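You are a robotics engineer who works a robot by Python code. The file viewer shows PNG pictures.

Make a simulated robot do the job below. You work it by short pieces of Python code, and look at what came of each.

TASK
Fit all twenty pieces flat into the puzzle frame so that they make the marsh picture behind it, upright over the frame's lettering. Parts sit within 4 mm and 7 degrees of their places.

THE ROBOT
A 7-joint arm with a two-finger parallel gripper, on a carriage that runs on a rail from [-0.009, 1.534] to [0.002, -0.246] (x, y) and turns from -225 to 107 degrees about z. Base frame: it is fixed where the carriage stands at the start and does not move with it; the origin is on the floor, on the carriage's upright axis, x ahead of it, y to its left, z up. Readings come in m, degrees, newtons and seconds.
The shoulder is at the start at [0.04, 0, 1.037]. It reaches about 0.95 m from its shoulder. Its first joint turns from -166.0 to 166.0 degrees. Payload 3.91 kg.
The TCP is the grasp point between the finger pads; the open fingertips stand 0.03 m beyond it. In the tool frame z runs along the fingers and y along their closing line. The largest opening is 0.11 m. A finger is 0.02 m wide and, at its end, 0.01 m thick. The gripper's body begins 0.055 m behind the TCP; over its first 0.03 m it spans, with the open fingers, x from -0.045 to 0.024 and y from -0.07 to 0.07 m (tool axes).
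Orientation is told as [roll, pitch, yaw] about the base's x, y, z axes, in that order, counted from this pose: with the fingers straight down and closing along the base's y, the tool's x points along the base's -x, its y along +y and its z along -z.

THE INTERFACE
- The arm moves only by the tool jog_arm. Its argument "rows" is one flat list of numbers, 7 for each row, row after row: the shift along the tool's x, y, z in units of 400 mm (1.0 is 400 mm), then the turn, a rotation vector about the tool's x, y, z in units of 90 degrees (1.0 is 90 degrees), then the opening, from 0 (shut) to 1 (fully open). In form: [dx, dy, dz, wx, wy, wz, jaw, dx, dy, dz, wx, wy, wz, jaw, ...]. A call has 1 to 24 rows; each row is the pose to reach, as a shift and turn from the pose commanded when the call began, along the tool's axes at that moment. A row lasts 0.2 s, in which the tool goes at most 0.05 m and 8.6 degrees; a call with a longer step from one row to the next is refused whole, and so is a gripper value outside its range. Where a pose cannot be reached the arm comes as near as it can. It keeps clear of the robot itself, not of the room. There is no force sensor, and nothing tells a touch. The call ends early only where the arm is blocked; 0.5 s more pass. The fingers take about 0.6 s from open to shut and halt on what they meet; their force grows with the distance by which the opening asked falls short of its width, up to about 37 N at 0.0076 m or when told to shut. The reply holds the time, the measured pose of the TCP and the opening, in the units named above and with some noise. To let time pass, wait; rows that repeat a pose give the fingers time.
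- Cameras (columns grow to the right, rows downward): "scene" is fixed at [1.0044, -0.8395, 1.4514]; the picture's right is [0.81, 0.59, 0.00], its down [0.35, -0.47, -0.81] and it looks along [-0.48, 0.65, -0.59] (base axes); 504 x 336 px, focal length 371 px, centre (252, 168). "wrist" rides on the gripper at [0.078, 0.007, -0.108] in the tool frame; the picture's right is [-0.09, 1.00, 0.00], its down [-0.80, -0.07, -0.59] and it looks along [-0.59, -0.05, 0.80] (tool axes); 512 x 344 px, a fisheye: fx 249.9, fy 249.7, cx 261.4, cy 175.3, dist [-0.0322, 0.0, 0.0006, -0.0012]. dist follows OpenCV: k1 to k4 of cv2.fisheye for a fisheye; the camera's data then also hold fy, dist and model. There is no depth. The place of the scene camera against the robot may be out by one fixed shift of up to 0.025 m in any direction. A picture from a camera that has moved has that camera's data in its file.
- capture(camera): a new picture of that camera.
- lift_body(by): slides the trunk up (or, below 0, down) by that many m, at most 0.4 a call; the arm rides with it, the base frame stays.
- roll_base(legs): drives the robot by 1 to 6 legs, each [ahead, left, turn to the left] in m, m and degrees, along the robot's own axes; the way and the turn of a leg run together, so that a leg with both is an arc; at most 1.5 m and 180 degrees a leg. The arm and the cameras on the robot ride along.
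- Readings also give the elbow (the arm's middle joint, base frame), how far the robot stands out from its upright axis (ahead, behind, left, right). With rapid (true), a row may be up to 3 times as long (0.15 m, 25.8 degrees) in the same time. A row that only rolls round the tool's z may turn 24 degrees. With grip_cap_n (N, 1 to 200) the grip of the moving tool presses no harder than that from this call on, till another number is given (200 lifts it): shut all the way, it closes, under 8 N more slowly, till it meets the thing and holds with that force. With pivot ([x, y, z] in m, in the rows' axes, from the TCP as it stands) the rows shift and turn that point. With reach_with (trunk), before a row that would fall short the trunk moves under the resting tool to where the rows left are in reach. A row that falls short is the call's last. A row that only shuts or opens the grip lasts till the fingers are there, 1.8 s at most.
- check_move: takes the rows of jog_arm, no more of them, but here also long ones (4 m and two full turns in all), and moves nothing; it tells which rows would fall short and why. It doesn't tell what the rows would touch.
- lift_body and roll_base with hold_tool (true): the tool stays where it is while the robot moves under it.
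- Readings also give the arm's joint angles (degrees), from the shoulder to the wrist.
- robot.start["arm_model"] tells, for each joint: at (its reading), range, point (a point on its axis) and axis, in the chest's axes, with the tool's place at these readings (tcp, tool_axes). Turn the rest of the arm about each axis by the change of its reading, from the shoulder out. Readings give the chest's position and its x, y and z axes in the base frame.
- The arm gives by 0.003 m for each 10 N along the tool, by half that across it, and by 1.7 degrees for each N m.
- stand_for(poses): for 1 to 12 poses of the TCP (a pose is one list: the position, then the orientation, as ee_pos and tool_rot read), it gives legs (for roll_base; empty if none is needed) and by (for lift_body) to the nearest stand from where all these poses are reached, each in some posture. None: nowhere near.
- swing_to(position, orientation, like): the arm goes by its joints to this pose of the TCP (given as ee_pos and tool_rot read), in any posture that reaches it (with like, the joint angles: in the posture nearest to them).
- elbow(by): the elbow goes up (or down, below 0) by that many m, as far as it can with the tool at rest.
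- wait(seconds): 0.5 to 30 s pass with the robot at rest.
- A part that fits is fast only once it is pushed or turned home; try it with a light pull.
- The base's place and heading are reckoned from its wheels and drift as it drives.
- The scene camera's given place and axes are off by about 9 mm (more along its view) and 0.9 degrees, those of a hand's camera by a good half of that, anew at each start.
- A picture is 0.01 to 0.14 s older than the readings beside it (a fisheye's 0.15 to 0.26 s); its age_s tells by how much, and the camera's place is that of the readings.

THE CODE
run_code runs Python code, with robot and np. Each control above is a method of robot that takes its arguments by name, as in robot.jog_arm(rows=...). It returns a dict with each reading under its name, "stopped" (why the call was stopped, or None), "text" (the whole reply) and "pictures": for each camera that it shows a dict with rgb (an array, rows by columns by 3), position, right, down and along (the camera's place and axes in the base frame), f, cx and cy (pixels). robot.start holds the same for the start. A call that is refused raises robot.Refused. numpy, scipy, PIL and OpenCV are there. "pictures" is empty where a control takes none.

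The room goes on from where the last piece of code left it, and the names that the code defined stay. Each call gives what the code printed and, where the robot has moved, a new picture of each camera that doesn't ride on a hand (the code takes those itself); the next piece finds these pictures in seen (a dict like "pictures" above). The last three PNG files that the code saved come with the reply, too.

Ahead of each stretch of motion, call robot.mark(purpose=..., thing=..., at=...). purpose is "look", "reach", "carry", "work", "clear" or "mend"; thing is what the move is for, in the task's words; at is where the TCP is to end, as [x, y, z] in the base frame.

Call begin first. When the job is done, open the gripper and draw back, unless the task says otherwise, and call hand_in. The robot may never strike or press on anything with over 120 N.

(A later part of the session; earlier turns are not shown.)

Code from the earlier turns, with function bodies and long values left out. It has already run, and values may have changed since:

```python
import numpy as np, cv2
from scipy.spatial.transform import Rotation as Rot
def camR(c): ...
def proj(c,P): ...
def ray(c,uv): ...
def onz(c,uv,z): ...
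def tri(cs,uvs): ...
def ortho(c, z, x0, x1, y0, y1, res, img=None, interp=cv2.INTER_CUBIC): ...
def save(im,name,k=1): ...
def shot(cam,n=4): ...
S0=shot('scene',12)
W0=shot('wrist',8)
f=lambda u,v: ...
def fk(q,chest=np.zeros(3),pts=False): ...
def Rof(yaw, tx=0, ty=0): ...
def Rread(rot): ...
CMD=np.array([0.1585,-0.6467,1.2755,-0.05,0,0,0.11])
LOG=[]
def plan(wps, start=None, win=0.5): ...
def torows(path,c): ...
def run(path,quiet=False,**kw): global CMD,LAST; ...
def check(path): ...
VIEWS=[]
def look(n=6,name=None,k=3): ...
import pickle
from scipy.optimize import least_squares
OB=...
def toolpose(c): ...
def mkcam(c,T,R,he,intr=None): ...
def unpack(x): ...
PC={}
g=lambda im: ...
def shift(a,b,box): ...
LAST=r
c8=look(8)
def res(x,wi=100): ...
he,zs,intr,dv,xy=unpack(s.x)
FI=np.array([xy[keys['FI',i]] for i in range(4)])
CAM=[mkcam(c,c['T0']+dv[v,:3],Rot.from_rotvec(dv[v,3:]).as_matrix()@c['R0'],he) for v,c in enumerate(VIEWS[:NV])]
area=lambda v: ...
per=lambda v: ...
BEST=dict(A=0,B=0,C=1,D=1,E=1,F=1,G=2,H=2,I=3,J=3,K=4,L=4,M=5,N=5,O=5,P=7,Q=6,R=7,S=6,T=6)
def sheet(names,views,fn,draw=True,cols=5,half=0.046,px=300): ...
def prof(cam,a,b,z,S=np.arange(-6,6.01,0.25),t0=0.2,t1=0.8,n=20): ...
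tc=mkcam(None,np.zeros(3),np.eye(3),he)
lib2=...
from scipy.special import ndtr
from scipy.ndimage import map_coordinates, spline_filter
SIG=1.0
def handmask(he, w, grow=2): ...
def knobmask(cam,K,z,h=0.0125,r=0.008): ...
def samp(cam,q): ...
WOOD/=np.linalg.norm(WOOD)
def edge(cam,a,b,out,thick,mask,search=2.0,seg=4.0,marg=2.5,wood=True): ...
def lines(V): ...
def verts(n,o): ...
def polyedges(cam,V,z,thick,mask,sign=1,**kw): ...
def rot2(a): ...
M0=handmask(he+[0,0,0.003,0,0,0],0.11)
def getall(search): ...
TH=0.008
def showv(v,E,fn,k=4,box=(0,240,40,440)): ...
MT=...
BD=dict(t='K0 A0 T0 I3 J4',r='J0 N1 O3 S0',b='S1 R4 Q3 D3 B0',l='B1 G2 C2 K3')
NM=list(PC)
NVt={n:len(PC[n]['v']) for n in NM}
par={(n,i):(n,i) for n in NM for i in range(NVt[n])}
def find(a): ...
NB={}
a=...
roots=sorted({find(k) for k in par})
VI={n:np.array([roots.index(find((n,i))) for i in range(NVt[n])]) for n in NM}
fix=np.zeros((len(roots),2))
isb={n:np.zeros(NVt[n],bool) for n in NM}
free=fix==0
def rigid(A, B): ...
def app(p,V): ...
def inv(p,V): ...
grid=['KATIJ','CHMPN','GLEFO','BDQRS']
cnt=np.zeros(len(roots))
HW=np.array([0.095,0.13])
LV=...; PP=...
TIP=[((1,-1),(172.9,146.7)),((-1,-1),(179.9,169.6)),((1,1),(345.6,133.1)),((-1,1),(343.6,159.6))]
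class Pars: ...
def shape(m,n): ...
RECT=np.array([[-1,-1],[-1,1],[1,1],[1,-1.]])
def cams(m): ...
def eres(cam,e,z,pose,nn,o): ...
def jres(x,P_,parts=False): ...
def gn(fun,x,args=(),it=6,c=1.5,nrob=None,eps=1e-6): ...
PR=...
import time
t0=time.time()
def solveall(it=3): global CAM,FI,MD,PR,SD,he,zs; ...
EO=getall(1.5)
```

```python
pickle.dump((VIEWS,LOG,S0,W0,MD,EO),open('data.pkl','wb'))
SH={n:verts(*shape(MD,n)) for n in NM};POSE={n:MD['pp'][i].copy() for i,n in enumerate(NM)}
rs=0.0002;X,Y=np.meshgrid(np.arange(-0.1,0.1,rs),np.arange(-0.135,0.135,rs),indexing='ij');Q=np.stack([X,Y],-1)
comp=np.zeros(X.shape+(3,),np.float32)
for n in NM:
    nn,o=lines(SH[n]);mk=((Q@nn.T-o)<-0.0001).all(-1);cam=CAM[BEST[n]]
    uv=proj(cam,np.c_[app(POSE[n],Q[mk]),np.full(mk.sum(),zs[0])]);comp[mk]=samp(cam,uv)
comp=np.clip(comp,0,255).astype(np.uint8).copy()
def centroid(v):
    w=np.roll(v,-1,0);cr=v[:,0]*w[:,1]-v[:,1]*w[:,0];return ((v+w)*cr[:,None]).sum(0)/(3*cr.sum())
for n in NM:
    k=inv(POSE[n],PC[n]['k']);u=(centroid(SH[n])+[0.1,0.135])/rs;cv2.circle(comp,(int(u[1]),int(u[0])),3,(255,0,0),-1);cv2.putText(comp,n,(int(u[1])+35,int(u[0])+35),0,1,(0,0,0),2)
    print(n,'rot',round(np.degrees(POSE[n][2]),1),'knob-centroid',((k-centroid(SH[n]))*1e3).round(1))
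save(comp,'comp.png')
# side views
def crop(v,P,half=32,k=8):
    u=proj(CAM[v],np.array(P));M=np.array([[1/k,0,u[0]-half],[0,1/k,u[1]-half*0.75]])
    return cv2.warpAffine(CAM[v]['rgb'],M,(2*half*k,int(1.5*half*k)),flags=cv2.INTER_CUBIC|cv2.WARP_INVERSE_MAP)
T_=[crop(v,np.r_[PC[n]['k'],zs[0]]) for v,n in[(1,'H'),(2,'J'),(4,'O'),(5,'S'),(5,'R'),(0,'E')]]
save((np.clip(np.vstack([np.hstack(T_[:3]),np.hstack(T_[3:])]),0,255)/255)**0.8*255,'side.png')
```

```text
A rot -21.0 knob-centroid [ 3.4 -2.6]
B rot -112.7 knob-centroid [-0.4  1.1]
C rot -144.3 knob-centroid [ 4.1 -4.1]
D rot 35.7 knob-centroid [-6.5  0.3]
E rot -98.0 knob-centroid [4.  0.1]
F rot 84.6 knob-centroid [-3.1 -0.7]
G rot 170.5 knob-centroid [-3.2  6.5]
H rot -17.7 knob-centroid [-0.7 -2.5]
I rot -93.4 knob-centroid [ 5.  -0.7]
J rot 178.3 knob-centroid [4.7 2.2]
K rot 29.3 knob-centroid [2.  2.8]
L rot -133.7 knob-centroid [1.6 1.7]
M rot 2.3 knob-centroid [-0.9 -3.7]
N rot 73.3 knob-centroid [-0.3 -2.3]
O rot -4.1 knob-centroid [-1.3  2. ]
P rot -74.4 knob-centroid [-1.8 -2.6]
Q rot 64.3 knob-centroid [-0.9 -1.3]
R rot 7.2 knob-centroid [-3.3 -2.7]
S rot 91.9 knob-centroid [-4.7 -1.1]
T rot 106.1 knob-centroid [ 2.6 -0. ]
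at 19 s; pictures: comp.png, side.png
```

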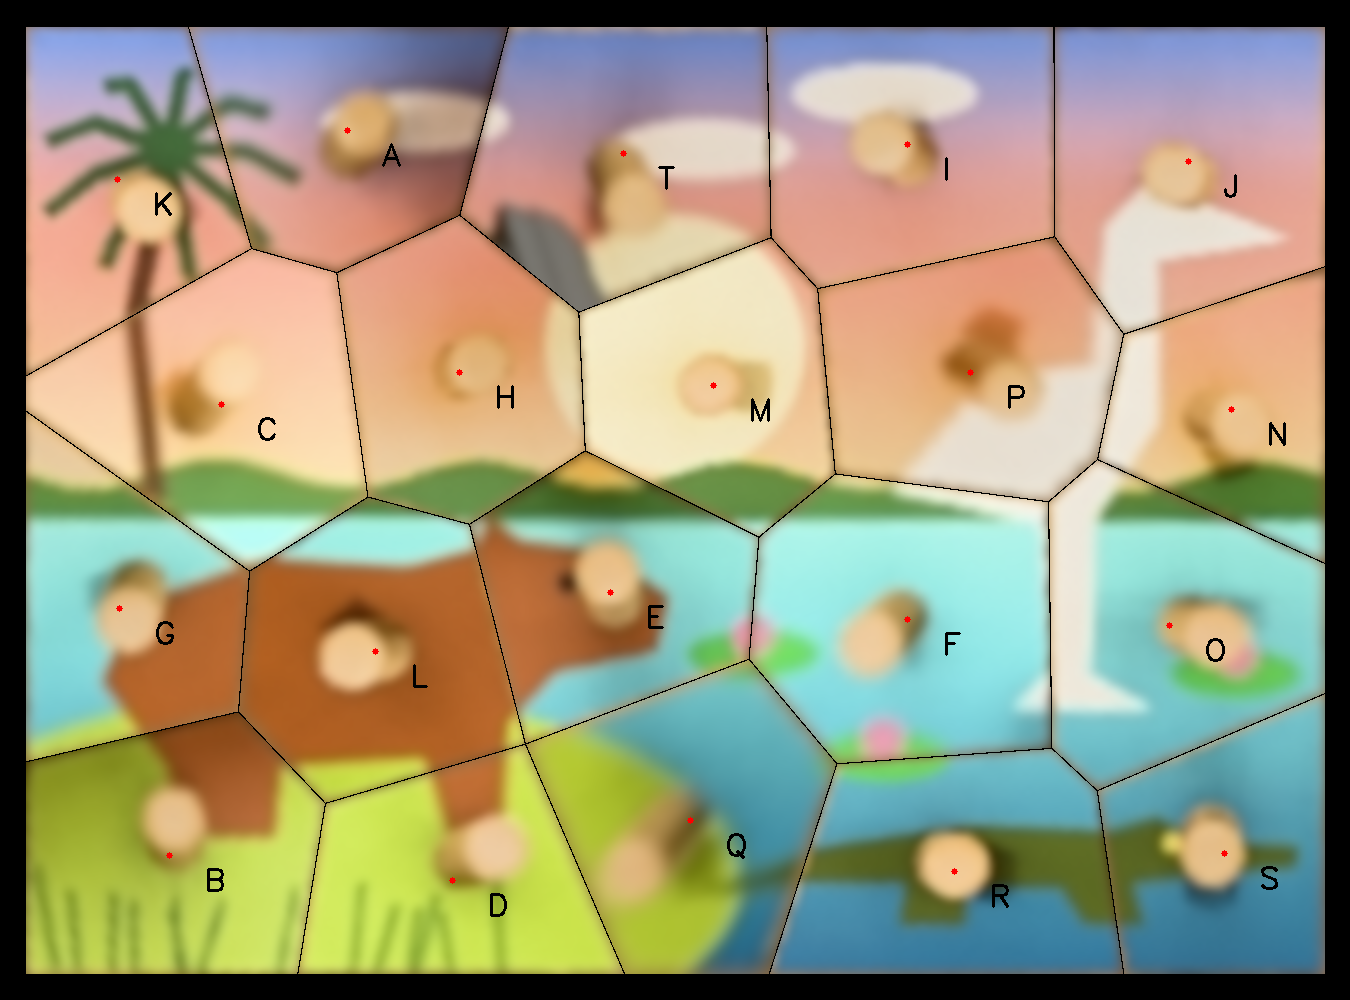

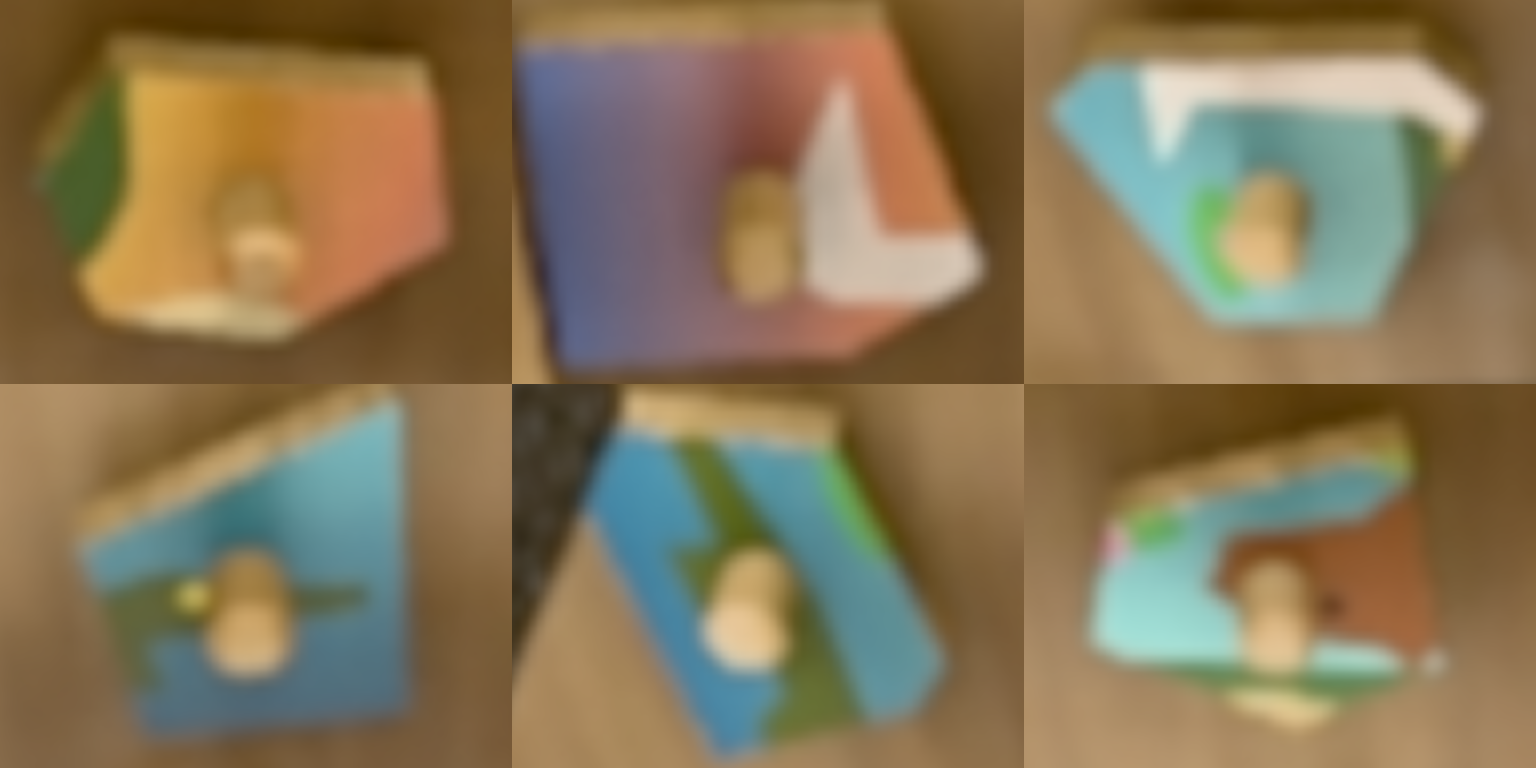

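```python
W0c=mkcam(W0,np.array([0.1574,-0.4094,1.1755]),Rof(0),he)
bl,_=tri([CAM[1],CAM[2]],[f(1258,563),f(1279,297)]);br,_2=tri([CAM[4],CAM[5]],[f(1222,447),f(1313,130)]);print(bl,_,br,_2)
print(tri([CAM[1],W0c],[f(1462,972),f(930,690)]))
# scene camera against the robot
sp=[(623,625),(832,448),(1053,536),(882,756)]
P3=[np.r_[PC['A']['v'][0],zs[0]],np.r_[PC['A']['v'][1],zs[0]],np.r_[PC['D']['v'][3],zs[0]],np.r_[PC['C']['v'][3],zs[0]],np.r_[PC['B']['v'][1],zs[0]],np.r_[FI[0],zs[2]],np.r_[FI[3],zs[2]],np.r_[FI[2],zs[2]],np.r_[FI[1],zs[2]],np.r_[PC['R']['v'][0],zs[0]],bl,br]
U=[(276,697),(364,663),(452,590),(606,828),(351,762),(657,617),(868,727),(1024,534),(835,461),(947,420),(446,489),(645,366)]
def sc(x):
    R=Rot.from_rotvec(x[3:]).as_matrix();return dict(S0,position=S0['position']+x[:3],right=R@S0['right'],down=R@S0['down'],along=R@S0['along'])
q=least_squares(lambda x:(proj(sc(x),np.array(P3))-np.array([f(*u) for u in U])).ravel(),np.zeros(6),loss='soft_l1');print(q.x,q.fun.round(1));SC=sc(q.x)
print('top left',tri([SC,CAM[1]],[f(406,279),f(1462,972)]),tri([SC,W0c],[f(406,279),f(930,690)]))
print('top right',tri([SC,W0c],[f(635,181),f(1366,678)]))
print('organiser',tri([SC,CAM[6]],[f(953,322),f(729,625)]),tri([SC,CAM[6]],[f(792,226),f(1312,665)]))
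# knobs: fit top circles
def knobfit(n,views):
    pts=[]
    for v in views:
        l=OB[v].get(n)
        if l and l[-1] is not None and v!=7: pts.append((v,f(*l[-1])))
    return pts
rows=[]
for n in NM:
    p=knobfit(n,range(7))
    if len(p)>1:
        P,e=tri([CAM[v] for v,_ in p],[u for _,u in p]);rows.append(P[2]-zs[0])
print('knob height',np.round(rows,4),np.median(rows))
# piece thickness from the side bands
for v,n,e in[(1,'H',0),(2,'J',0),(4,'O',0),(5,'S',3),(5,'R',0),(0,'E',4),(6,'T',0),(5,'O',0),(1,'F',5),(3,'K',3)]:
    V=PC[n]['v'];a,b=V[e],V[(e+1)%len(V)];nn=lines(V)[0][e];t=np.linspace(.25,.75,12)[:,None];hs=np.arange(-0.004,0.016,0.001)
    pr_=np.array([samp(CAM[v],proj(CAM[v],np.c_[a+(b-a)*t,np.full(12,zs[0]-h)])).mean(0) for h in hs])
    d=CAM[v]['position']-np.r_[(a+b)/2,zs[0]];print(n,round(np.degrees(np.arctan2(d[:2]@nn,d[2]))),pr_[:,0].round().astype(int))
```

```text
[ 0.36538692 -0.3512887   0.88991912] [np.float64(0.0007446857663702099), np.float64(0.0007446857663701653)] [ 0.3674559  -0.09273951  0.88953088] [np.float64(0.00010012973071962263), np.float64(0.00010012973071954213)]
(array([ 0.35092844, -0.35075328,  1.06189761]), [np.float64(0.013208442451288799), np.float64(0.013208442451288936)])
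[ 0.01390709  0.02276295 -0.01269045 -0.00913276 -0.00917501 -0.01381465] [-0.5  0.4  0.  -0.   0.4  0.1  1.6  0.7  0.3 -1.9 -1.9  0.  -0.5 -0.4
  0.1  0.3 -1.2 -0.1  2.9 -0.  -0.3  0.1  0.2  0.1]
top left (array([ 0.34801549, -0.33478439,  1.0703989 ]), [np.float64(0.0005225699235146634), np.float64(0.000522569923514522)]) (array([ 0.34410368, -0.34703873,  1.06368904]), [np.float64(0.014079538776300325), np.float64(0.01407953877630023)])
top right (array([ 0.36688501, -0.09182408,  1.07431558]), [np.float64(0.0031673328665177253), np.float64(0.0031673328665179105)])
organiser (array([0.56064068, 0.19758589, 0.87635639]), [np.float64(0.002260907934297506), np.float64(0.0022609079342975876)]) (array([0.34690993, 0.19423115, 0.93373314]), [np.float64(0.0006232426020928936), np.float64(0.0006232426020927988)])
knob height [0.0086 0.0073 0.0101 0.0078 0.0137 0.0143 0.0108 0.0097 0.0102 0.0089
 0.0117 0.0141] 0.010184229989436522
H 33 [175 173 168 162 155 148 142 137 133 128 121 111  99  86  74  65  61  60
  61  63]
J 30 [134 138 143 147 150 152 152 150 148 144 139 132 124 116 110 106 105 105
 106 108]
O 39 [218 213 204 190 171 152 136 125 121 119 117 110  99  86  74  66  63  63
  65  68]
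S 33 [ 81  93 108 124 140 152 160 165 166 163 158 150 139 126 114 105  99  96
  96  98]
R 37 [ 77  89 106 125 142 155 164 170 173 174 172 166 155 142 129 119 114 112
 113 115]
E 35 [ 89  97 107 118 126 133 137 139 140 138 133 125 114 101  89  79  72  69
  68  69]
T 24 [122 131 142 154 164 172 178 180 180 177 170 160 148 135 122 112 105 102
 101 102]
O 18 [238 234 228 222 214 205 196 188 180 173 165 158 150 143 137 132 128 126
 124 124]
F 18 [226 229 228 225 218 210 201 192 184 176 170 164 158 153 149 144 141 139
 138 137]
K 24 [190 187 184 180 175 170 165 161 157 153 149 144 139 134 130 127 124 124
 124 124]
at 19 s; pictures: none, as the robot has not moved
```

```python
from scipy.optimize import minimize
def ony(c,uv,y):
    d=ray(c,np.array(uv));return c['position']+d*((y-c['position'][1])/d[1])
print('left',ony(CAM[1],f(1462,972),-0.3513).round(4),ony(CAM[2],f(1535,508),-0.3513).round(4),'right',ony(CAM[4],f(1497,890),-0.0927).round(4))
print('palm',tri([CAM[1],SC],[f(1390,965),f(442,296)]),'sun',tri([CAM[3],SC],[f(1468,652),f(540,297)]))
def knobscore(cam,k,h,r,z,mask):
    a=np.linspace(0,2*np.pi,40,endpoint=False);dirs=np.c_[np.cos(a),np.sin(a)];vd=cam['position'][:2]-k;vd/=np.linalg.norm(vd)
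    near=dirs@vd>0;tot=0
    for zz,sel,wt in((z+h,~near,1),(z,near,1),(z+h,near,0.5)):
        P=np.c_[k+r*dirs[sel],np.full(sel.sum(),zz)];u=proj(cam,P);n=proj(cam,P+np.c_[dirs[sel],np.zeros(sel.sum())]*1e-4)-u;n/=np.linalg.norm(n,axis=1)[:,None]
        tot+=wt*np.sum(np.linalg.norm(samp(cam,u+n*0.5)-samp(cam,u-n*0.5),axis=1)**0.8)
    return tot
def kviews(n):
    o=[]
    for v in range(8):
        if (v,n) in EO:
            u=proj(CAM[v],np.array([[*PC[n]['k'],zs[0]],[*PC[n]['k'],zs[0]+0.013]])).round().astype(int)
            if (u[:,1]>10).all() and (u[:,1]<330).all() and not cv2.dilate(M0.astype(np.uint8),np.ones((9,9)))[u[:,1],u[:,0]].any():o.append(v)
    return o
for n in 'SREFOLDGBA':
    vs=kviews(n);q=minimize(lambda x:-sum(knobscore(CAM[v],PC[n]['k']+x[:2]*1e-3,x[2]*1e-3,x[3]*1e-3,zs[0],M0) for v in vs),[0,0,12,6.2],method='Powell')
    print(n,vs,q.x.round(2))
for v,e in[(3,2),(4,2),(4,1),(2,2),(7,2),(7,3),(3,1),(3,3)]:
    a,b=FI[e],FI[(e+1)%4];t=np.linspace(.05,.95,60)[:,None];hs=np.arange(-0.004,0.016,0.001)
    u=proj(CAM[v],np.c_[a+(b-a)*t,np.full(60,zs[2])]).round().astype(int);ok=(u[:,1]>8)&(u[:,1]<330)&(u[:,0]>8);ok[ok]&=~cv2.dilate(M0.astype(np.uint8),np.ones((11,11)))[u[ok,1],u[ok,0]].astype(bool)
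    if ok.sum()<3:continue
    t=t[ok];pr_=np.array([samp(CAM[v],proj(CAM[v],np.c_[a+(b-a)*t,np.full(len(t),zs[2]-h)])).mean(0) for h in hs]);print(v,e,pr_[:,0].round().astype(int),pr_[:,1].round().astype(int))
```

```text
left [ 0.3649 -0.3513  1.0714] [ 0.3615 -0.3513  1.004 ] right [ 0.3674 -0.0927  1.0575]
palm (array([ 0.3604777 , -0.31452566,  1.05183083]), [np.float64(0.00028175876525423873), np.float64(0.0002817587652542106)]) sun (array([ 0.35988935, -0.21474579,  1.01017849]), [np.float64(0.001240608763322435), np.float64(0.0012406087633225517)])
S [5, 6] [ 1.61  1.02 12.9   5.93]
R [5, 6, 7] [ 1.31  1.   12.5   6.12]
E [0, 1] [ 1.05  2.79 13.08  5.76]
F [0, 1, 2] [ 1.51  2.86 11.88  5.86]
O [4, 5] [ 1.73  2.37 11.25  6.38]
L [4] [ 0.67  2.09 11.    6.31]
D [1] [ 0.41  2.81 11.24  6.15]
G [2] [ 0.94  2.74 11.5   6.08]
B [0] [ 0.96  1.67 13.57  5.81]
A [0] [ 1.42  2.79 12.22  6.2 ]
3 2 [197 190 180 166 151 137 124 116 113 119 135 159 183 202 213 219 221 222
 223 223] [112 105  95  84  72  62  55  52  55  66  87 115 142 163 176 183 186 187
 188 189]
4 2 [214 207 196 183 167 152 139 129 123 128 145 170 198 219 232 237 239 240
 241 241] [125 115 104  92  80  70  62  58  59  70  93 123 154 178 192 198 201 202
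 203 204]
4 1 [213 209 203 195 186 177 171 167 167 172 180 191 202 211 218 223 226 227
 228 228] [112 109 105  99  93  88  85  86  91 101 114 130 145 158 169 176 180 182
 184 184]
2 2 [198 190 179 165 149 134 121 113 111 117 132 154 177 196 209 216 219 220
 221 221] [118 109  98  85  72  61  54  50  53  64  84 110 136 157 172 180 184 185
 186 187]
7 2 [200 192 183 171 157 143 131 123 123 130 144 162 181 197 210 219 223 226
 227 227] [119 111 101  91  81  70  63  60  65  77  95 117 139 158 172 182 187 190
 192 192]
7 3 [203 194 180 161 141 122 108 100 100 110 128 151 175 196 211 220 225 228
 230 231] [120 113 101  86  71  57  47  44  48  62  83 109 134 155 170 179 185 188
 190 191]
3 1 [185 181 175 166 155 145 137 132 130 133 142 156 173 188 199 205 208 209
 209 209] [ 94  92  87  81  73  66  61  59  61  68  82 101 122 140 154 162 165 166
 166 167]
3 3 [156 153 150 147 145 143 142 141 141 141 142 143 145 148 150 153 157 161
 165 169] [ 87  86  85  84  84  84  85  86  87  89  91  93  96 100 103 107 111 115
 120 125]
at 19 s; pictures: none, as the robot has not moved
```

```python
KH,KR=0.012,0.006
KN={}
for n in NM:
    vs=kviews(n) or [BEST[n]]
    best=None
    for d0 in([1,2],[0,0],[2,0],[0,3]):
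        q=minimize(lambda x:-sum(knobscore(CAM[v],PC[n]['k']+x*1e-3,KH,KR,zs[0],M0) for v in vs),d0,method='Nelder-Mead',options=dict(initial_simplex=np.array(d0)+np.array([[0,0],[.5,0],[0,.5]]),xatol=0.03,fatol=1))
        if best is None or q.fun<best.fun:best=q
    k=PC[n]['k']+best.x*1e-3;KN[n]=inv(POSE[n],k);print(n,vs,best.x.round(1),'knob',k.round(4),'off centroid',((KN[n]-centroid(SH[n]))*1e3).round(1),'target',app(MD['fp'],KN[n]).round(3))
S1=shot('scene',6);im=cv2.resize(np.clip(S1['rgb'],0,255).astype(np.uint8),None,fx=8,fy=8,interpolation=cv2.INTER_CUBIC)
def box(lo,hi): return np.array([[x,y,z] for x in(lo[0],hi[0]) for y in(lo[1],hi[1]) for z in(lo[2],hi[2])])
def drawbox(im,B,T,R,k=8):
    u=(proj(SC,B@R.T+T)+.5)*k
    for i in range(8):
        for b in(1,2,4):
            if not i&b: cv2.line(im,tuple(u[i].astype(int)),tuple(u[i|b].astype(int)),(255,0,0),1)
T,R=toolpose(c8)
for B in(box((-.045,-.07,-.085),(.024,.07,-.055)),box((.066,-.015,-.13),(.10,.03,-.095))):drawbox(im,B,T,R)
save(im[0:140*8,270*8:410*8],'hand.png')
```

```text
A [0] [1.5 2.8] knob [ 0.4553 -0.5448] off centroid [3.8 0.6] target [ 0.612 -0.285]
B [0] [1.1 2.1] knob [ 0.5464 -0.5554] off centroid [-2.8  1.2] target [ 0.751 -0.319]
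C [0, 1] [2.7 2.9] knob [ 0.7047 -0.5434] off centroid [ 0.3 -5. ] target [ 0.663 -0.315]
D [1] [0.7 2.6] knob [ 0.4356 -0.4527] off centroid [-4.4  2. ] target [ 0.753 -0.261]
E [0, 1] [1.1 3.2] knob [ 0.5245 -0.4388] off centroid [0.7 0.7] target [ 0.701 -0.231]
F [0, 1, 2] [1.6 2.9] knob [ 0.6413 -0.4457] off centroid [-0.1 -2. ] target [ 0.705 -0.174]
G [2] [1.1 2.6] knob [ 0.4079 -0.365 ] off centroid [-3.8  3.7] target [ 0.7   -0.326]
H [1, 2] [1.4 2.8] knob [ 0.5136 -0.3484] off centroid [-0.2  0.6] target [ 0.656 -0.262]
I [3] [1.2 2.8] knob [ 0.4083 -0.2592] off centroid [2.1 0.4] target [ 0.612 -0.173]
J [2, 3] [0.9 2.4] knob [ 0.5243 -0.2613] off centroid [ 3.8 -0.2] target [ 0.617 -0.117]
K [3, 4] [1.1 2.3] knob [ 0.5138 -0.1649] off centroid [4.  4.3] target [ 0.622 -0.327]
L [4] [0.9 1.9] knob [ 0.4099 -0.1579] off centroid [-0.4  1.1] target [ 0.712 -0.278]
M [4, 5] [1.1 2.2] knob [ 0.5081 -0.0827] off centroid [ 0.2 -1.5] target [ 0.659 -0.213]
N [5] [2.  2.1] knob [ 0.4265 -0.0455] off centroid [ 2.3 -3.6] target [ 0.665 -0.111]
O [4, 5] [1.4 1.8] knob [ 0.5667 -0.0046] off centroid [-0.   3.9] target [ 0.706 -0.116]
P [5, 6, 7] [ 3.4 -0.3] knob [0.7573 0.0106] off centroid [-0.6  0.6] target [ 0.655 -0.16 ]
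Q [6, 7] [ 1.4 -0.2] knob [0.7389 0.0999] off centroid [-0.4 -2.7] target [ 0.745 -0.218]
R [5, 6, 7] [1.4 1.1] knob [0.616  0.0789] off centroid [-1.8 -1.8] target [ 0.754 -0.164]
S [5, 6] [1.6 1.3] knob [0.5161 0.072 ] off centroid [-3.4 -2.7] target [ 0.748 -0.112]
T [6] [1.2 1.3] knob [0.427  0.1117] off centroid [ 3.5 -1.5] target [ 0.616 -0.231]
at 19 s; pictures: hand.png
```

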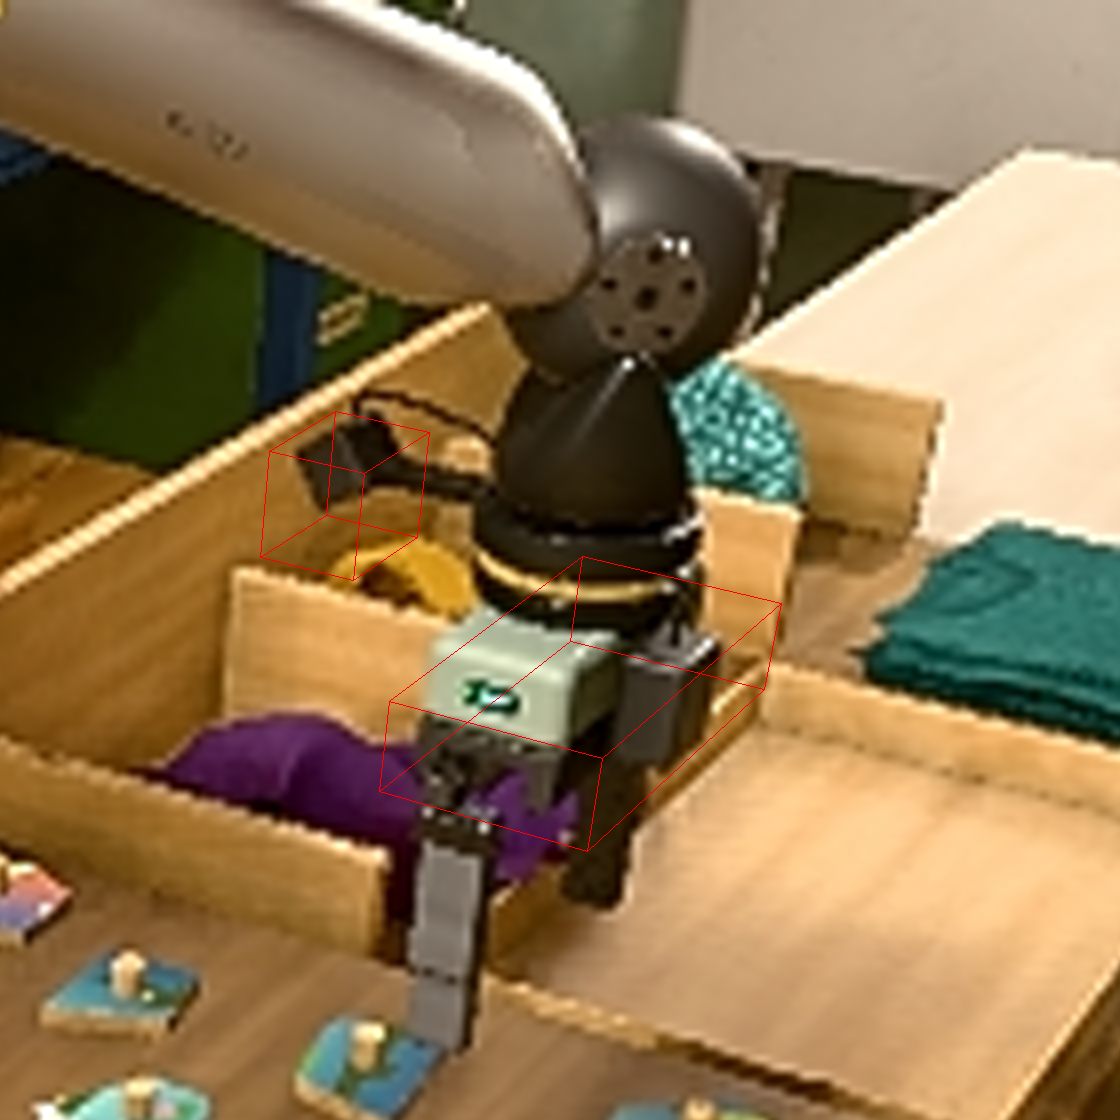

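```python
ZT=float(MD['z'][0]);ZF=float(MD['z'][1]);HE=MD['he'].copy();INTR=MD['intr'].copy();FP=MD['fp'].copy();FHW=MD['fhw'].copy()
LOOSE=set(NM);PLACED=[];ZP=ZT+0.005
def plan(wps,start=None,win=0.35):
    p=np.array(CMD if start is None else start,float);T=[0];P=[p]
    for w,v in wps:
        w=np.array(w,float);d=w-P[-1]
        dt=max(np.linalg.norm(d[:3])/v,np.linalg.norm(d[3:6])/41.,0.05)
        T.append(T[-1]+dt);P.append(w)
    T=np.array(T);P=np.array(P)
    n=int(np.ceil((T[-1]+2*win+0.08)/0.2-1e-6));T=T*((n*0.2-2*win-0.08)/T[-1])
    out=[];tt=np.linspace(-2*win,0,41);ww=1-np.abs(tt+win)/win;ww/=ww.sum()
    for k in range(1,n+1): out.append([np.interp(k*0.2+tt,T,P[:,j])@ww for j in range(7)])
    out=np.array(out);out[-1]=P[-1]
    return out
def look(n=8):
    c=shot('wrist',n);c['cmd']=CMD.copy();c['read']={a:b for a,b in LAST.items() if a not in('pictures','text')};c['id']=len(VIEWS);VIEWS.append(c)
    c['T0'],c['R0']=toolpose(c);c['w']=LAST['grip_width'];c['loose']=set(LOOSE);c['placed']=list(PLACED);return c
def camof(c,d):
    cam=mkcam(None,c['T0']+d[:3],Rot.from_rotvec(d[3:6]).as_matrix()@c['R0'],HE,INTR);cam['rgb']=c['rgb']
    if 'sp' not in c: c['sp']=[spline_filter(c['rgb'][...,k].astype(float),3) for k in range(3)]
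    cam['sp']=c['sp'];return cam
def prismmask(cam,V3,h,grow=2):
    m=np.zeros((344,512),np.uint8);P=np.r_[V3,V3-[0,0,h]];P=np.r_[P,(P+np.roll(P,1,0))/2]
    cv2.fillConvexPoly(m,cv2.convexHull(proj(cam,P).round().astype(np.int32)),1)
    return cv2.dilate(m,np.ones((2*grow+1,2*grow+1),np.uint8))>0
def visible(cam,P,lim=56):
    d=P-cam['position'];return np.degrees(np.arctan2(np.hypot(d[...,0],d[...,1]),-d[...,2]))<lim
def mapedges(cam,mask,search,skip=()):
    E={}
    for n in LOOSE:
        if n in skip or not visible(cam,np.r_[app(POSE[n],KN[n]),ZT],55):continue
        e=polyedges(cam,app(POSE[n],SH[n]),ZT,0.008,mask|knobmask(cam,app(POSE[n],KN[n]),ZT),search=search)
        if len(e)>3:E[n]=e
    m2=mask.copy()
    for n in PLACED:
        if n not in skip: m2|=prismmask(cam,np.c_[app(POSE[n],SH[n]),np.full(len(SH[n]),ZP)],0.008,1)
    e=polyedges(cam,app(FP,RECT*FHW),ZF,0.008,m2,sign=-1,search=search,wood=False,seg=6)
    if len(e):
        e=e[visible(cam,onz(cam,e[:,:2],ZF),58)]
        if len(e)>3:E['FI']=e
    return E
def locate(c,mask=None,d0=None,searches=(5,2.5,1.5),skip=(),verbose=True):
    mask=handmask(HE,c['w']) if mask is None else mask;d=np.zeros(6) if d0 is None else d0.copy()
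    for search in searches:
        E=mapedges(camof(c,d),mask,search,skip);nr=sum(len(e) for e in E.values())
        def rr(d):
            cam=camof(c,d);o=[]
            for n,e in E.items():
                o.append((eres(cam,e,ZF,FP,*lines(RECT*FHW)) if n=='FI' else eres(cam,e,ZT,POSE[n],*lines(SH[n])))/(e[:,2]*1.3))
            return np.concatenate(o+[d[:3]/0.002,d[3:]/0.003])
        d,cov=gn(rr,d,it=3,nrob=nr)
    c['d']=d;c['E']=E;c['T']=c['T0']+d[:3];c['R']=Rot.from_rotvec(d[3:]).as_matrix()@c['R0'];c['mask']=mask
    if verbose: print('view',c['id'],{k:len(v) for k,v in E.items()},'d mm',(d[:3]*1e3).round(2),np.degrees(d[3:]).round(2),'sd',(np.sqrt(np.diag(cov))[:3]*1e3).round(2),'med',np.median(np.abs(rr(d)[:nr])).round(2),'true-cmd',((c['T']-c['cmd'][:3])*1e3).round(2))
    return camof(c,d)
def show(c,fn,polys=(),pts=(),k=4,box=(0,240,70,450),cam=None):
    cam=cam or camof(c,c['d']);im=cv2.resize(np.clip(c['rgb'],0,255).astype(np.uint8),None,fx=k,fy=k,interpolation=cv2.INTER_CUBIC)
    for e in pts:
        for r in e: cv2.circle(im,(int(round((r[0]+.5)*k-.5)),int(round((r[1]+.5)*k-.5))),1,(255,0,0),-1)
    for V in polys:
        t=np.linspace(0,1,10)[:,None];P=np.vstack([V[i]+(V[(i+1)%len(V)]-V[i])*t for i in range(len(V))])
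        cv2.polylines(im,[(((proj(cam,P)+.5)*k-.5)*8).astype(np.int32)],True,(0,0,0),1,cv2.LINE_AA,3)
    save(im[box[0]*k:box[1]*k,box[2]*k:box[3]*k],fn)
ZG=ZT+0.03+0.0028
k=app(POSE['K'],KN['K'])
robot.mark(purpose='reach',thing='top-left corner piece (palm crown)',at=[*k.tolist(),ZG])
run(plan([([k[0],k[1],ZG+0.035,0,0,0,0.03],0.2),([k[0],k[1],ZG+0.02,0,0,0,0.03],0.08)]))
c=look();cam=locate(c);show(c,'a.png',pts=c['E'].values())
```

```text
t 21.3 cmd [0.5138, -0.1649, 0.9094, 0.0, 0.0, 0.0, 0.03] err mm [ 1.8 -0.  -0.2] deg [ 0.1  0.1 -0.1] grip 0.0301 q [7.9, 41.0, 21.0, 111.5, -26.2, 32.2, 30.8] elbow [0.3194, -0.2648, 1.3981] chest z 1.1364
view 8 {'L': 19, 'I': 32, 'H': 22, 'N': 19, 'G': 17, 'M': 43, 'O': 26, 'J': 44, 'K': 45, 'FI': 23} d mm [0.32 2.69 2.14] [-0.18 -0.12 -0.15] sd [0.04 0.04 0.04] med 0.52 true-cmd [1.67 2.73 1.42]
at 21 s; pictures: scene, a.png
```

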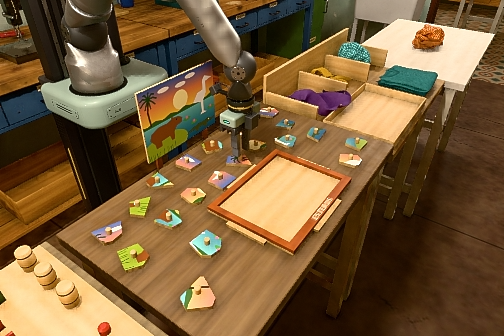

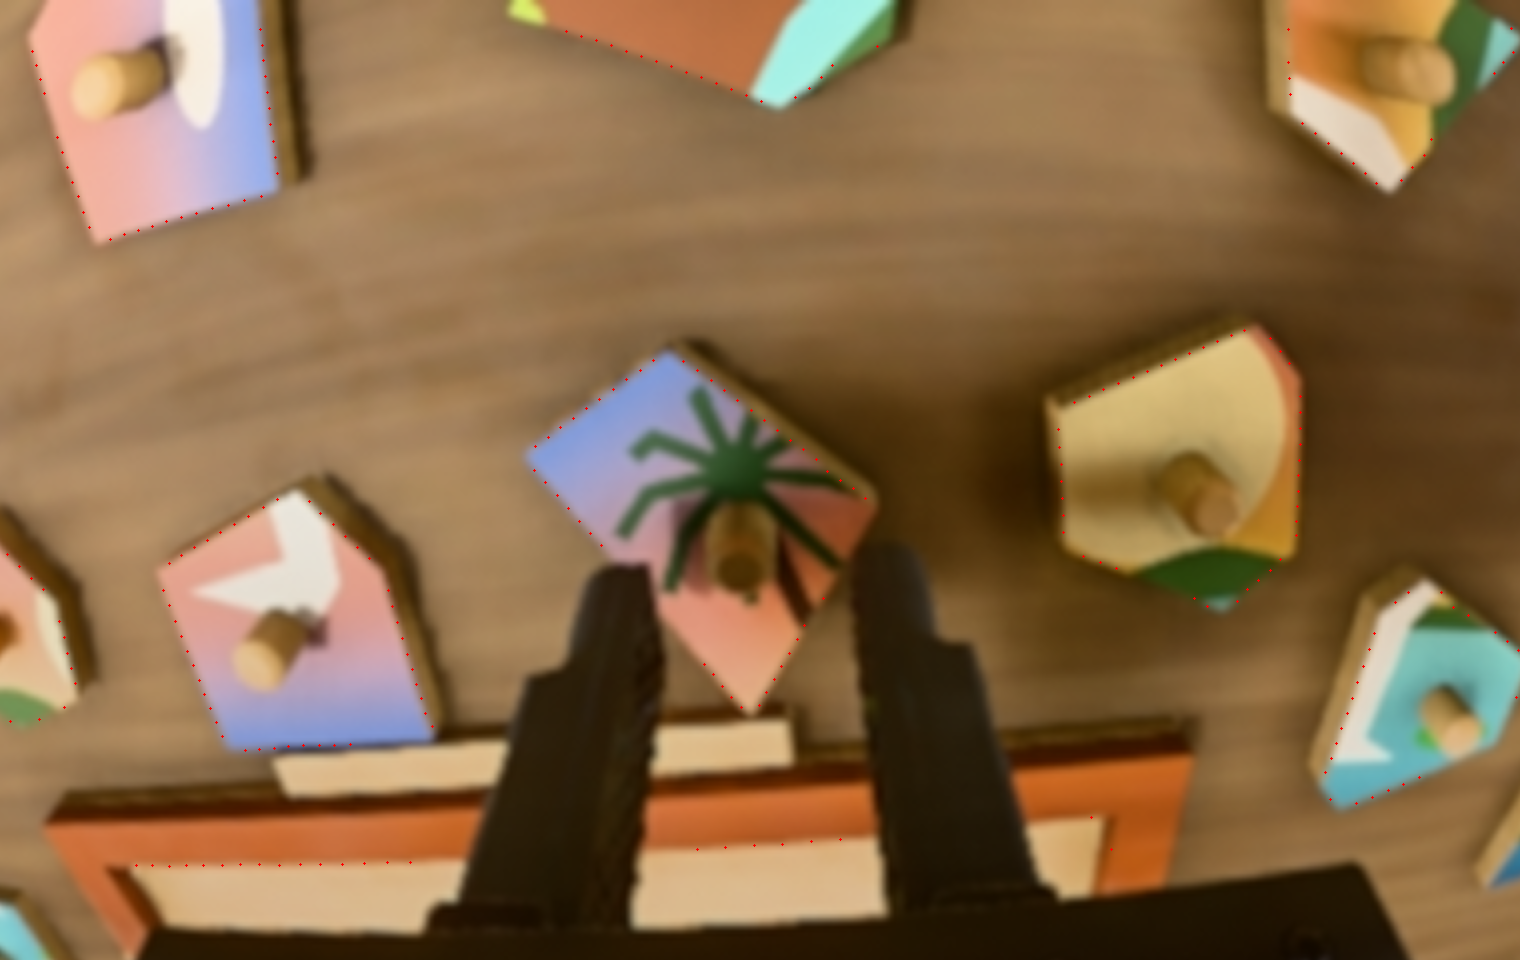

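```python
off=c['T']-c['cmd'][:3];tg=np.r_[k,ZG]-off
run(plan([([*tg[:2],tg[2]+0.008,0,0,0,0.03],0.06),([*tg,0,0,0,0.03],0.04)],win=0.2))
c=look();cam=locate(c,d0=VIEWS[-2]['d']);show(c,'a.png',pts=c['E'].values())
```

```text
t 22.5 cmd [0.5122, -0.1676, 0.888, 0.0, 0.0, 0.0, 0.03] err mm [ 0.8 -1.2  1. ] deg [ 0.1  0.1 -0.1] grip 0.03 q [7.0, 43.2, 19.3, 111.7, -27.3, 29.6, 31.5] elbow [0.3258, -0.2634, 1.3899] chest z 1.1365
view 9 {'L': 26, 'I': 34, 'N': 18, 'M': 45, 'J': 45, 'K': 41} d mm [-0.48  2.97  0.6 ] [-0.22 -0.22 -0.05] sd [0.04 0.04 0.04] med 0.56 true-cmd [0.36 2.11 0.72]
at 23 s; pictures: scene, a.png
```

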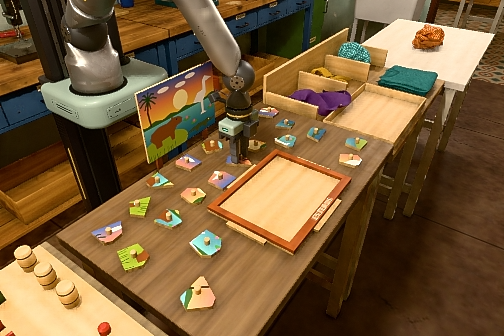

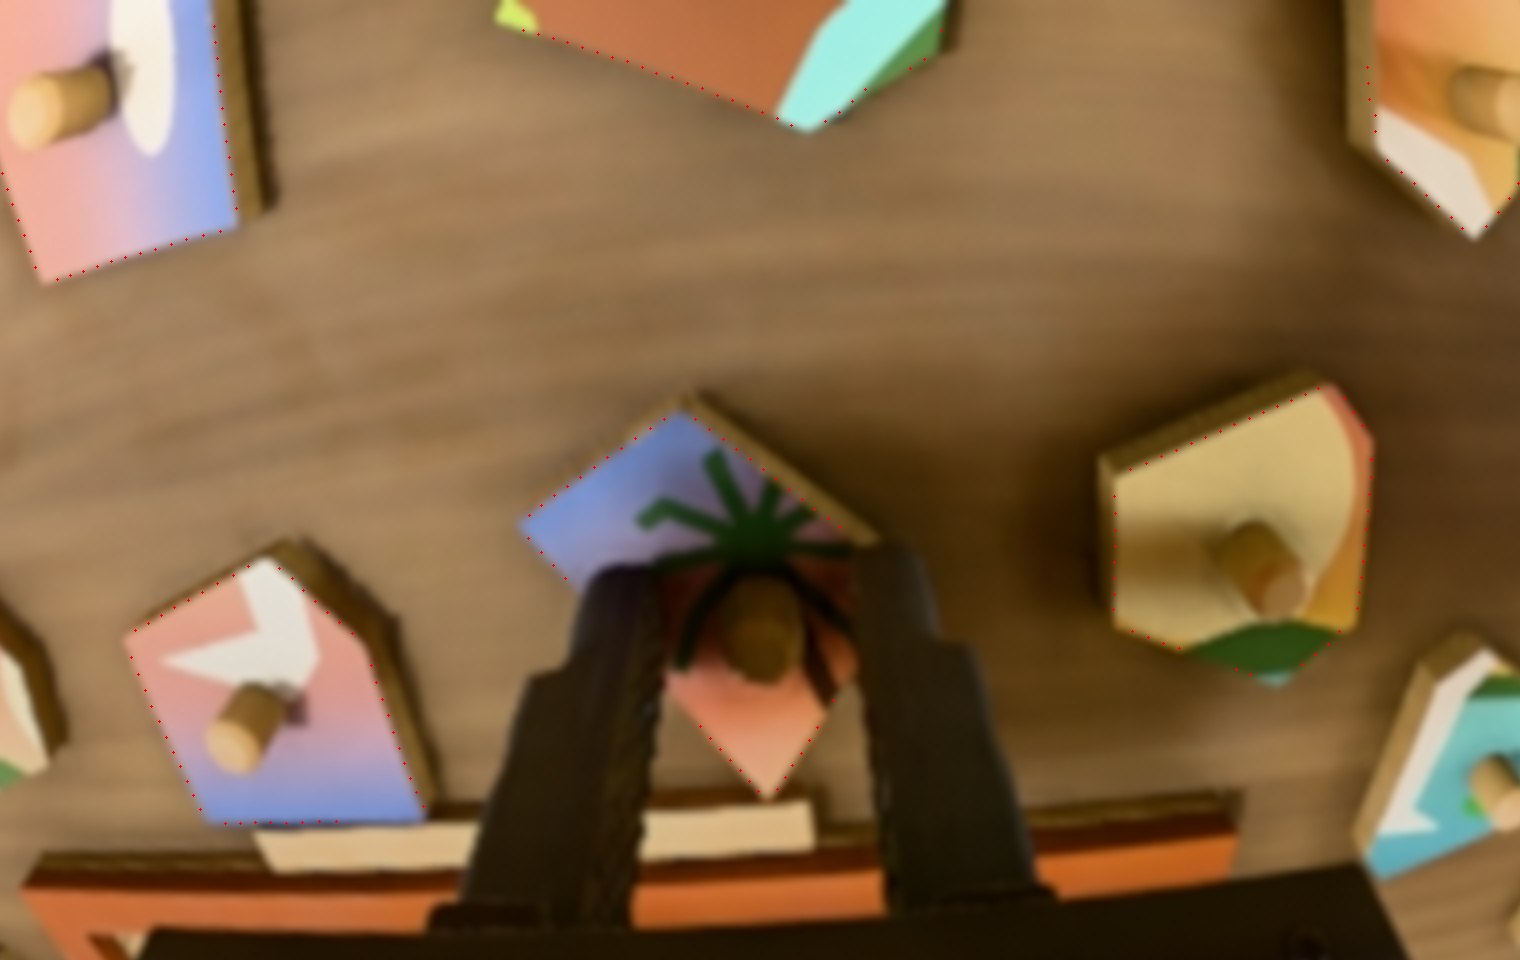

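```python
def fitheld(c,n,cam,p0,searches=(3,1.5),prior=(0.003,0.003,0.0005,0.01,0.01,0.06),verbose=True,extra=None):
    # p0: (t 3, R 3x3) pose of the piece's top face, origin at its knob. Gives the refined pose
    t0,R0_=p0;x=np.zeros(6);V=np.c_[SH[n]-KN[n],np.zeros(len(SH[n]))];nn,o=lines(V[:,:2]);hm=handmask(HE,c['w'],1)
    get=lambda x:(t0+x[:3],Rot.from_rotvec(x[3:]).as_matrix()@R0_)
    def lc(x):
        t,R=get(x);d=dict(cam);d['position']=R.T@(cam['position']-t)
        for k_ in('right','down','along'):d[k_]=R.T@cam[k_]
        return d
    for s_ in searches:
        l=lc(x);e=polyedges(l,V[:,:2],0.,0.008,hm|knobmask(l,[0,0],0.,r=0.007),search=s_,seg=3.0)
        if extra is not None:e=e[extra(e)]
        rr=lambda x:np.r_[eres(lc(x),e,0.,np.zeros(3),nn,o)/(e[:,2]*1.3),x/np.array(prior)]
        x,cov=gn(rr,x,it=3,nrob=len(e))
    if verbose:print(' piece',n,np.bincount(e[:,4].astype(int),minlength=len(V)),'dx mm',(x[:3]*1e3).round(2),np.degrees(x[3:]).round(2),'sd',(np.sqrt(np.diag(cov))[:3]*1e3).round(2),np.degrees(np.sqrt(np.diag(cov))[3:]).round(2),'med',np.median(np.abs(rr(x)[:len(e)])).round(2))
    c['eh']=e
    return get(x)
def p3(n,pose,z): return np.r_[app(pose,KN[n]),z],Rot.from_euler('z',pose[2]).as_matrix()
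def poly3(n,p): return np.c_[SH[n]-KN[n],np.zeros(len(SH[n]))]@p[1].T+p[0]
p=fitheld(c,'K',cam,p3('K',POSE['K'],ZT))
robot.mark(purpose='carry',thing='top-left corner piece (palm crown)',at=[*app(FP,KN['K']).tolist(),ZG+0.005])
s_=CMD.copy();s_[6]=0;run([s_],grip_cap_n=15)
c=look();cam=locate(c,d0=VIEWS[-2]['d'],skip='K',searches=(2.5,1.5));p=fitheld(c,'K',cam,p3('K',POSE['K'],ZT))
HELD=(c['R'].T@(p[0]-c['T']),c['R'].T@p[1]);print(HELD[0])
show(c,'a.png',pts=[c['eh']],k=8,box=(70,230,170,350))
```

```text
piece K [15 17 11 17] dx mm [ 0.44 -0.13 -0.86] [-0.02 -0.07  0.  ] sd [0.14 0.06 0.31] [0.27 0.31 0.12] med 0.25
t 23.9 cmd [0.5122, -0.1676, 0.888, 0.0, 0.0, 0.0, 0.0] err mm [ 0.9 -0.9  1. ] deg [0.1 0.  0. ] grip 0.0109 q [7.0, 43.1, 19.3, 111.8, -27.3, 29.4, 31.5] elbow [0.3258, -0.2634, 1.3899] chest z 1.1364
view 10 {'L': 26, 'I': 34, 'N': 18, 'M': 46, 'J': 46} d mm [-0.86  3.07  0.46] [-0.19 -0.15 -0.08] sd [0.04 0.05 0.05] med 0.56 true-cmd [0.36 2.51 0.68]
 piece K [15 19  4 14] dx mm [ 0.34 -0.55 -0.69] [ 0.28 -0.24  0.53] sd [0.13 0.07 0.29] [0.27 0.33 0.15] med 0.28
[-0.00151484 -0.0002665   0.0327576 ]
at 24 s; pictures: scene, a.png
```

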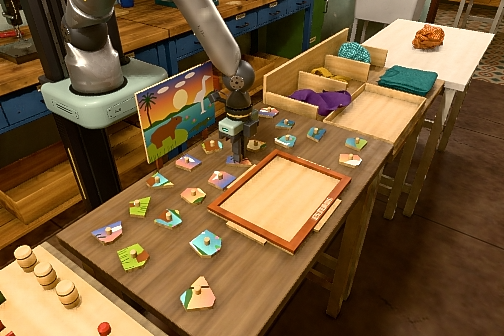

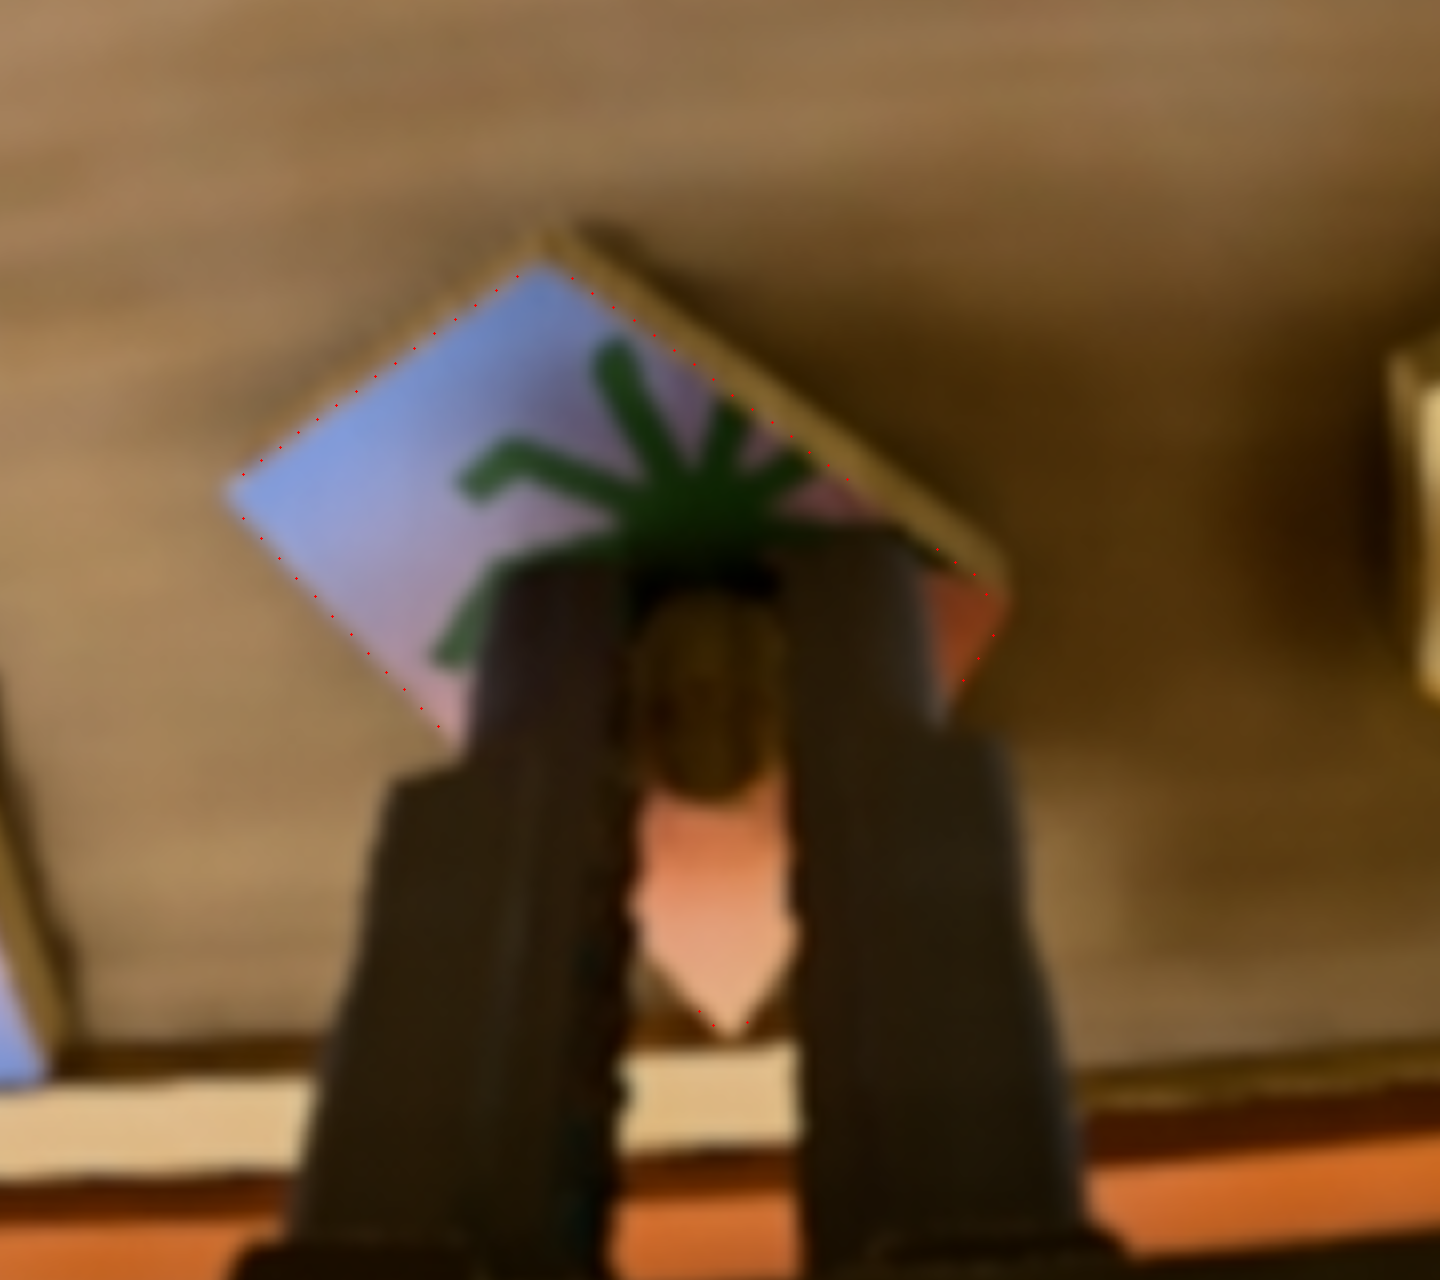

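```python
def meanoff(cam,n,mask,gm,pose=None):
    cam=dict(cam);cam.pop('sp',None);cam['rgb']=(np.clip(cam['rgb'],0,255)/255)**gm*255*(1 if gm==1 else 1.2)
    pose=POSE[n] if pose is None else pose
    e=polyedges(cam,app(pose,SH[n]),ZT,0.008,mask|knobmask(cam,app(pose,KN[n]),ZT),search=1.5);nn,o=lines(SH[n])
    rr=lambda x:np.r_[eres(cam,e,ZT,pose+x[:3],nn,o+x[3])/(e[:,2]*1.3),x[:3]/[0.002,0.002,0.03]]
    x,cov=gn(rr,np.zeros(4),it=3,nrob=len(e));r=eres(cam,e,ZT,pose+x[:3],nn,o+x[3])
    return x[3]*1e3,np.sqrt(cov[3,3])*1e3,np.median(np.abs(r))
for gm in(1,1.6,2.2):
    print('gamma',gm)
    print(' far ',[(n,*np.round(meanoff(CAM[BEST[n]],n,M0,gm),2).tolist()) for n in 'IJKMNOFRSL'])
    for v in(8,9):
        cc=VIEWS[v];print(' near',[(n,*np.round(meanoff(camof(cc,cc['d']),n,cc['mask'],gm),2).tolist()) for n in ('IJKMO' if v==8 else 'JKM')])
# profile over a finger edge and frame edge, to tell the space of the blur
cc=VIEWS[8];cam8=camof(cc,cc['d'])
for nm,(a,b,z) in dict(M=(app(POSE['M'],SH['M'])[4],app(POSE['M'],SH['M'])[3],ZT),I=(app(POSE['I'],SH['I'])[4],app(POSE['I'],SH['I'])[0],ZT)).items():
    S,p_=prof(cam8,a,b,z);print(nm,p_[::2].round().astype(int).T)
```

```text
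gamma 1
 far  [('I', 0.02, 0.05, 0.07), ('J', 0.02, 0.05, 0.12), ('K', -0.0, 0.04, 0.05), ('M', -0.04, 0.04, 0.04), ('N', 0.08, 0.05, 0.11), ('O', 0.02, 0.05, 0.08), ('F', 0.01, 0.06, 0.07), ('R', 0.03, 0.06, 0.04), ('S', -0.03, 0.05, 0.08), ('L', -0.05, 0.07, 0.22)]
 near [('I', -0.0, 0.06, 0.05), ('J', 0.02, 0.06, 0.07), ('K', -0.15, 0.04, 0.11), ('M', -0.16, 0.04, 0.07), ('O', 0.17, 0.08, 0.07)]
 near [('J', 0.02, 0.05, 0.09), ('K', -0.14, 0.04, 0.07), ('M', -0.16, 0.04, 0.08)]
gamma 1.6
 far  [('I', -0.19, 0.05, 0.07), ('J', -0.17, 0.05, 0.14), ('K', -0.15, 0.04, 0.05), ('M', -0.16, 0.04, 0.04), ('N', -0.11, 0.05, 0.11), ('O', -0.2, 0.04, 0.08), ('F', -0.21, 0.06, 0.1), ('R', -0.1, 0.06, 0.05), ('S', -0.15, 0.05, 0.07), ('L', -0.19, 0.06, 0.15)]
 near [('I', -0.18, 0.05, 0.05), ('J', -0.17, 0.05, 0.06), ('K', -0.3, 0.03, 0.09), ('M', -0.31, 0.04, 0.07), ('O', -0.13, 0.08, 0.09)]
 near [('J', -0.16, 0.05, 0.05), ('K', -0.28, 0.03, 0.08), ('M', -0.28, 0.04, 0.09)]
gamma 2.2
 far  [('I', -0.36, 0.05, 0.09), ('J', -0.33, 0.05, 0.14), ('K', -0.29, 0.04, 0.06), ('M', -0.27, 0.04, 0.05), ('N', -0.27, 0.05, 0.11), ('O', -0.39, 0.04, 0.08), ('F', -0.41, 0.06, 0.11), ('R', -0.22, 0.06, 0.09), ('S', -0.25, 0.05, 0.04), ('L', -0.33, 0.06, 0.14)]
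 near [('I', -0.33, 0.05, 0.05), ('J', -0.32, 0.05, 0.06), ('K', -0.43, 0.03, 0.08), ('M', -0.42, 0.04, 0.07), ('O', -0.4, 0.08, 0.1)]
 near [('J', -0.31, 0.05, 0.07), ('K', -0.4, 0.03, 0.09), ('M', -0.4, 0.04, 0.08)]
M [[ 80  80  79  79  78  77  76  76  75  78  85  99 119 141 160 174 182 186
  187 188 190 192 193 194 194]
 [ 52  51  51  51  51  50  49  48  47  47  51  60  74  90 104 114 119 122
  124 127 131 136 141 145 148]
 [ 17  17  17  16  16  15  14  13  10   9  10  15  24  34  43  48  50  51
   52  54  58  63  68  73  76]]
I [[220 219 219 219 219 219 219 219 218 214 206 193 177 161 151 147 147 149
  151 153 156 158 160 161 162]
 [187 187 186 186 186 187 187 187 186 183 176 163 147 132 122 117 117 119
  121 123 125 126 128 128 129]
 [201 201 201 201 201 201 201 200 198 192 181 163 141 120 104  95  91  90
   90  90  91  92  93  93  93]]
at 24 s; pictures: none, as the robot has not moved
```

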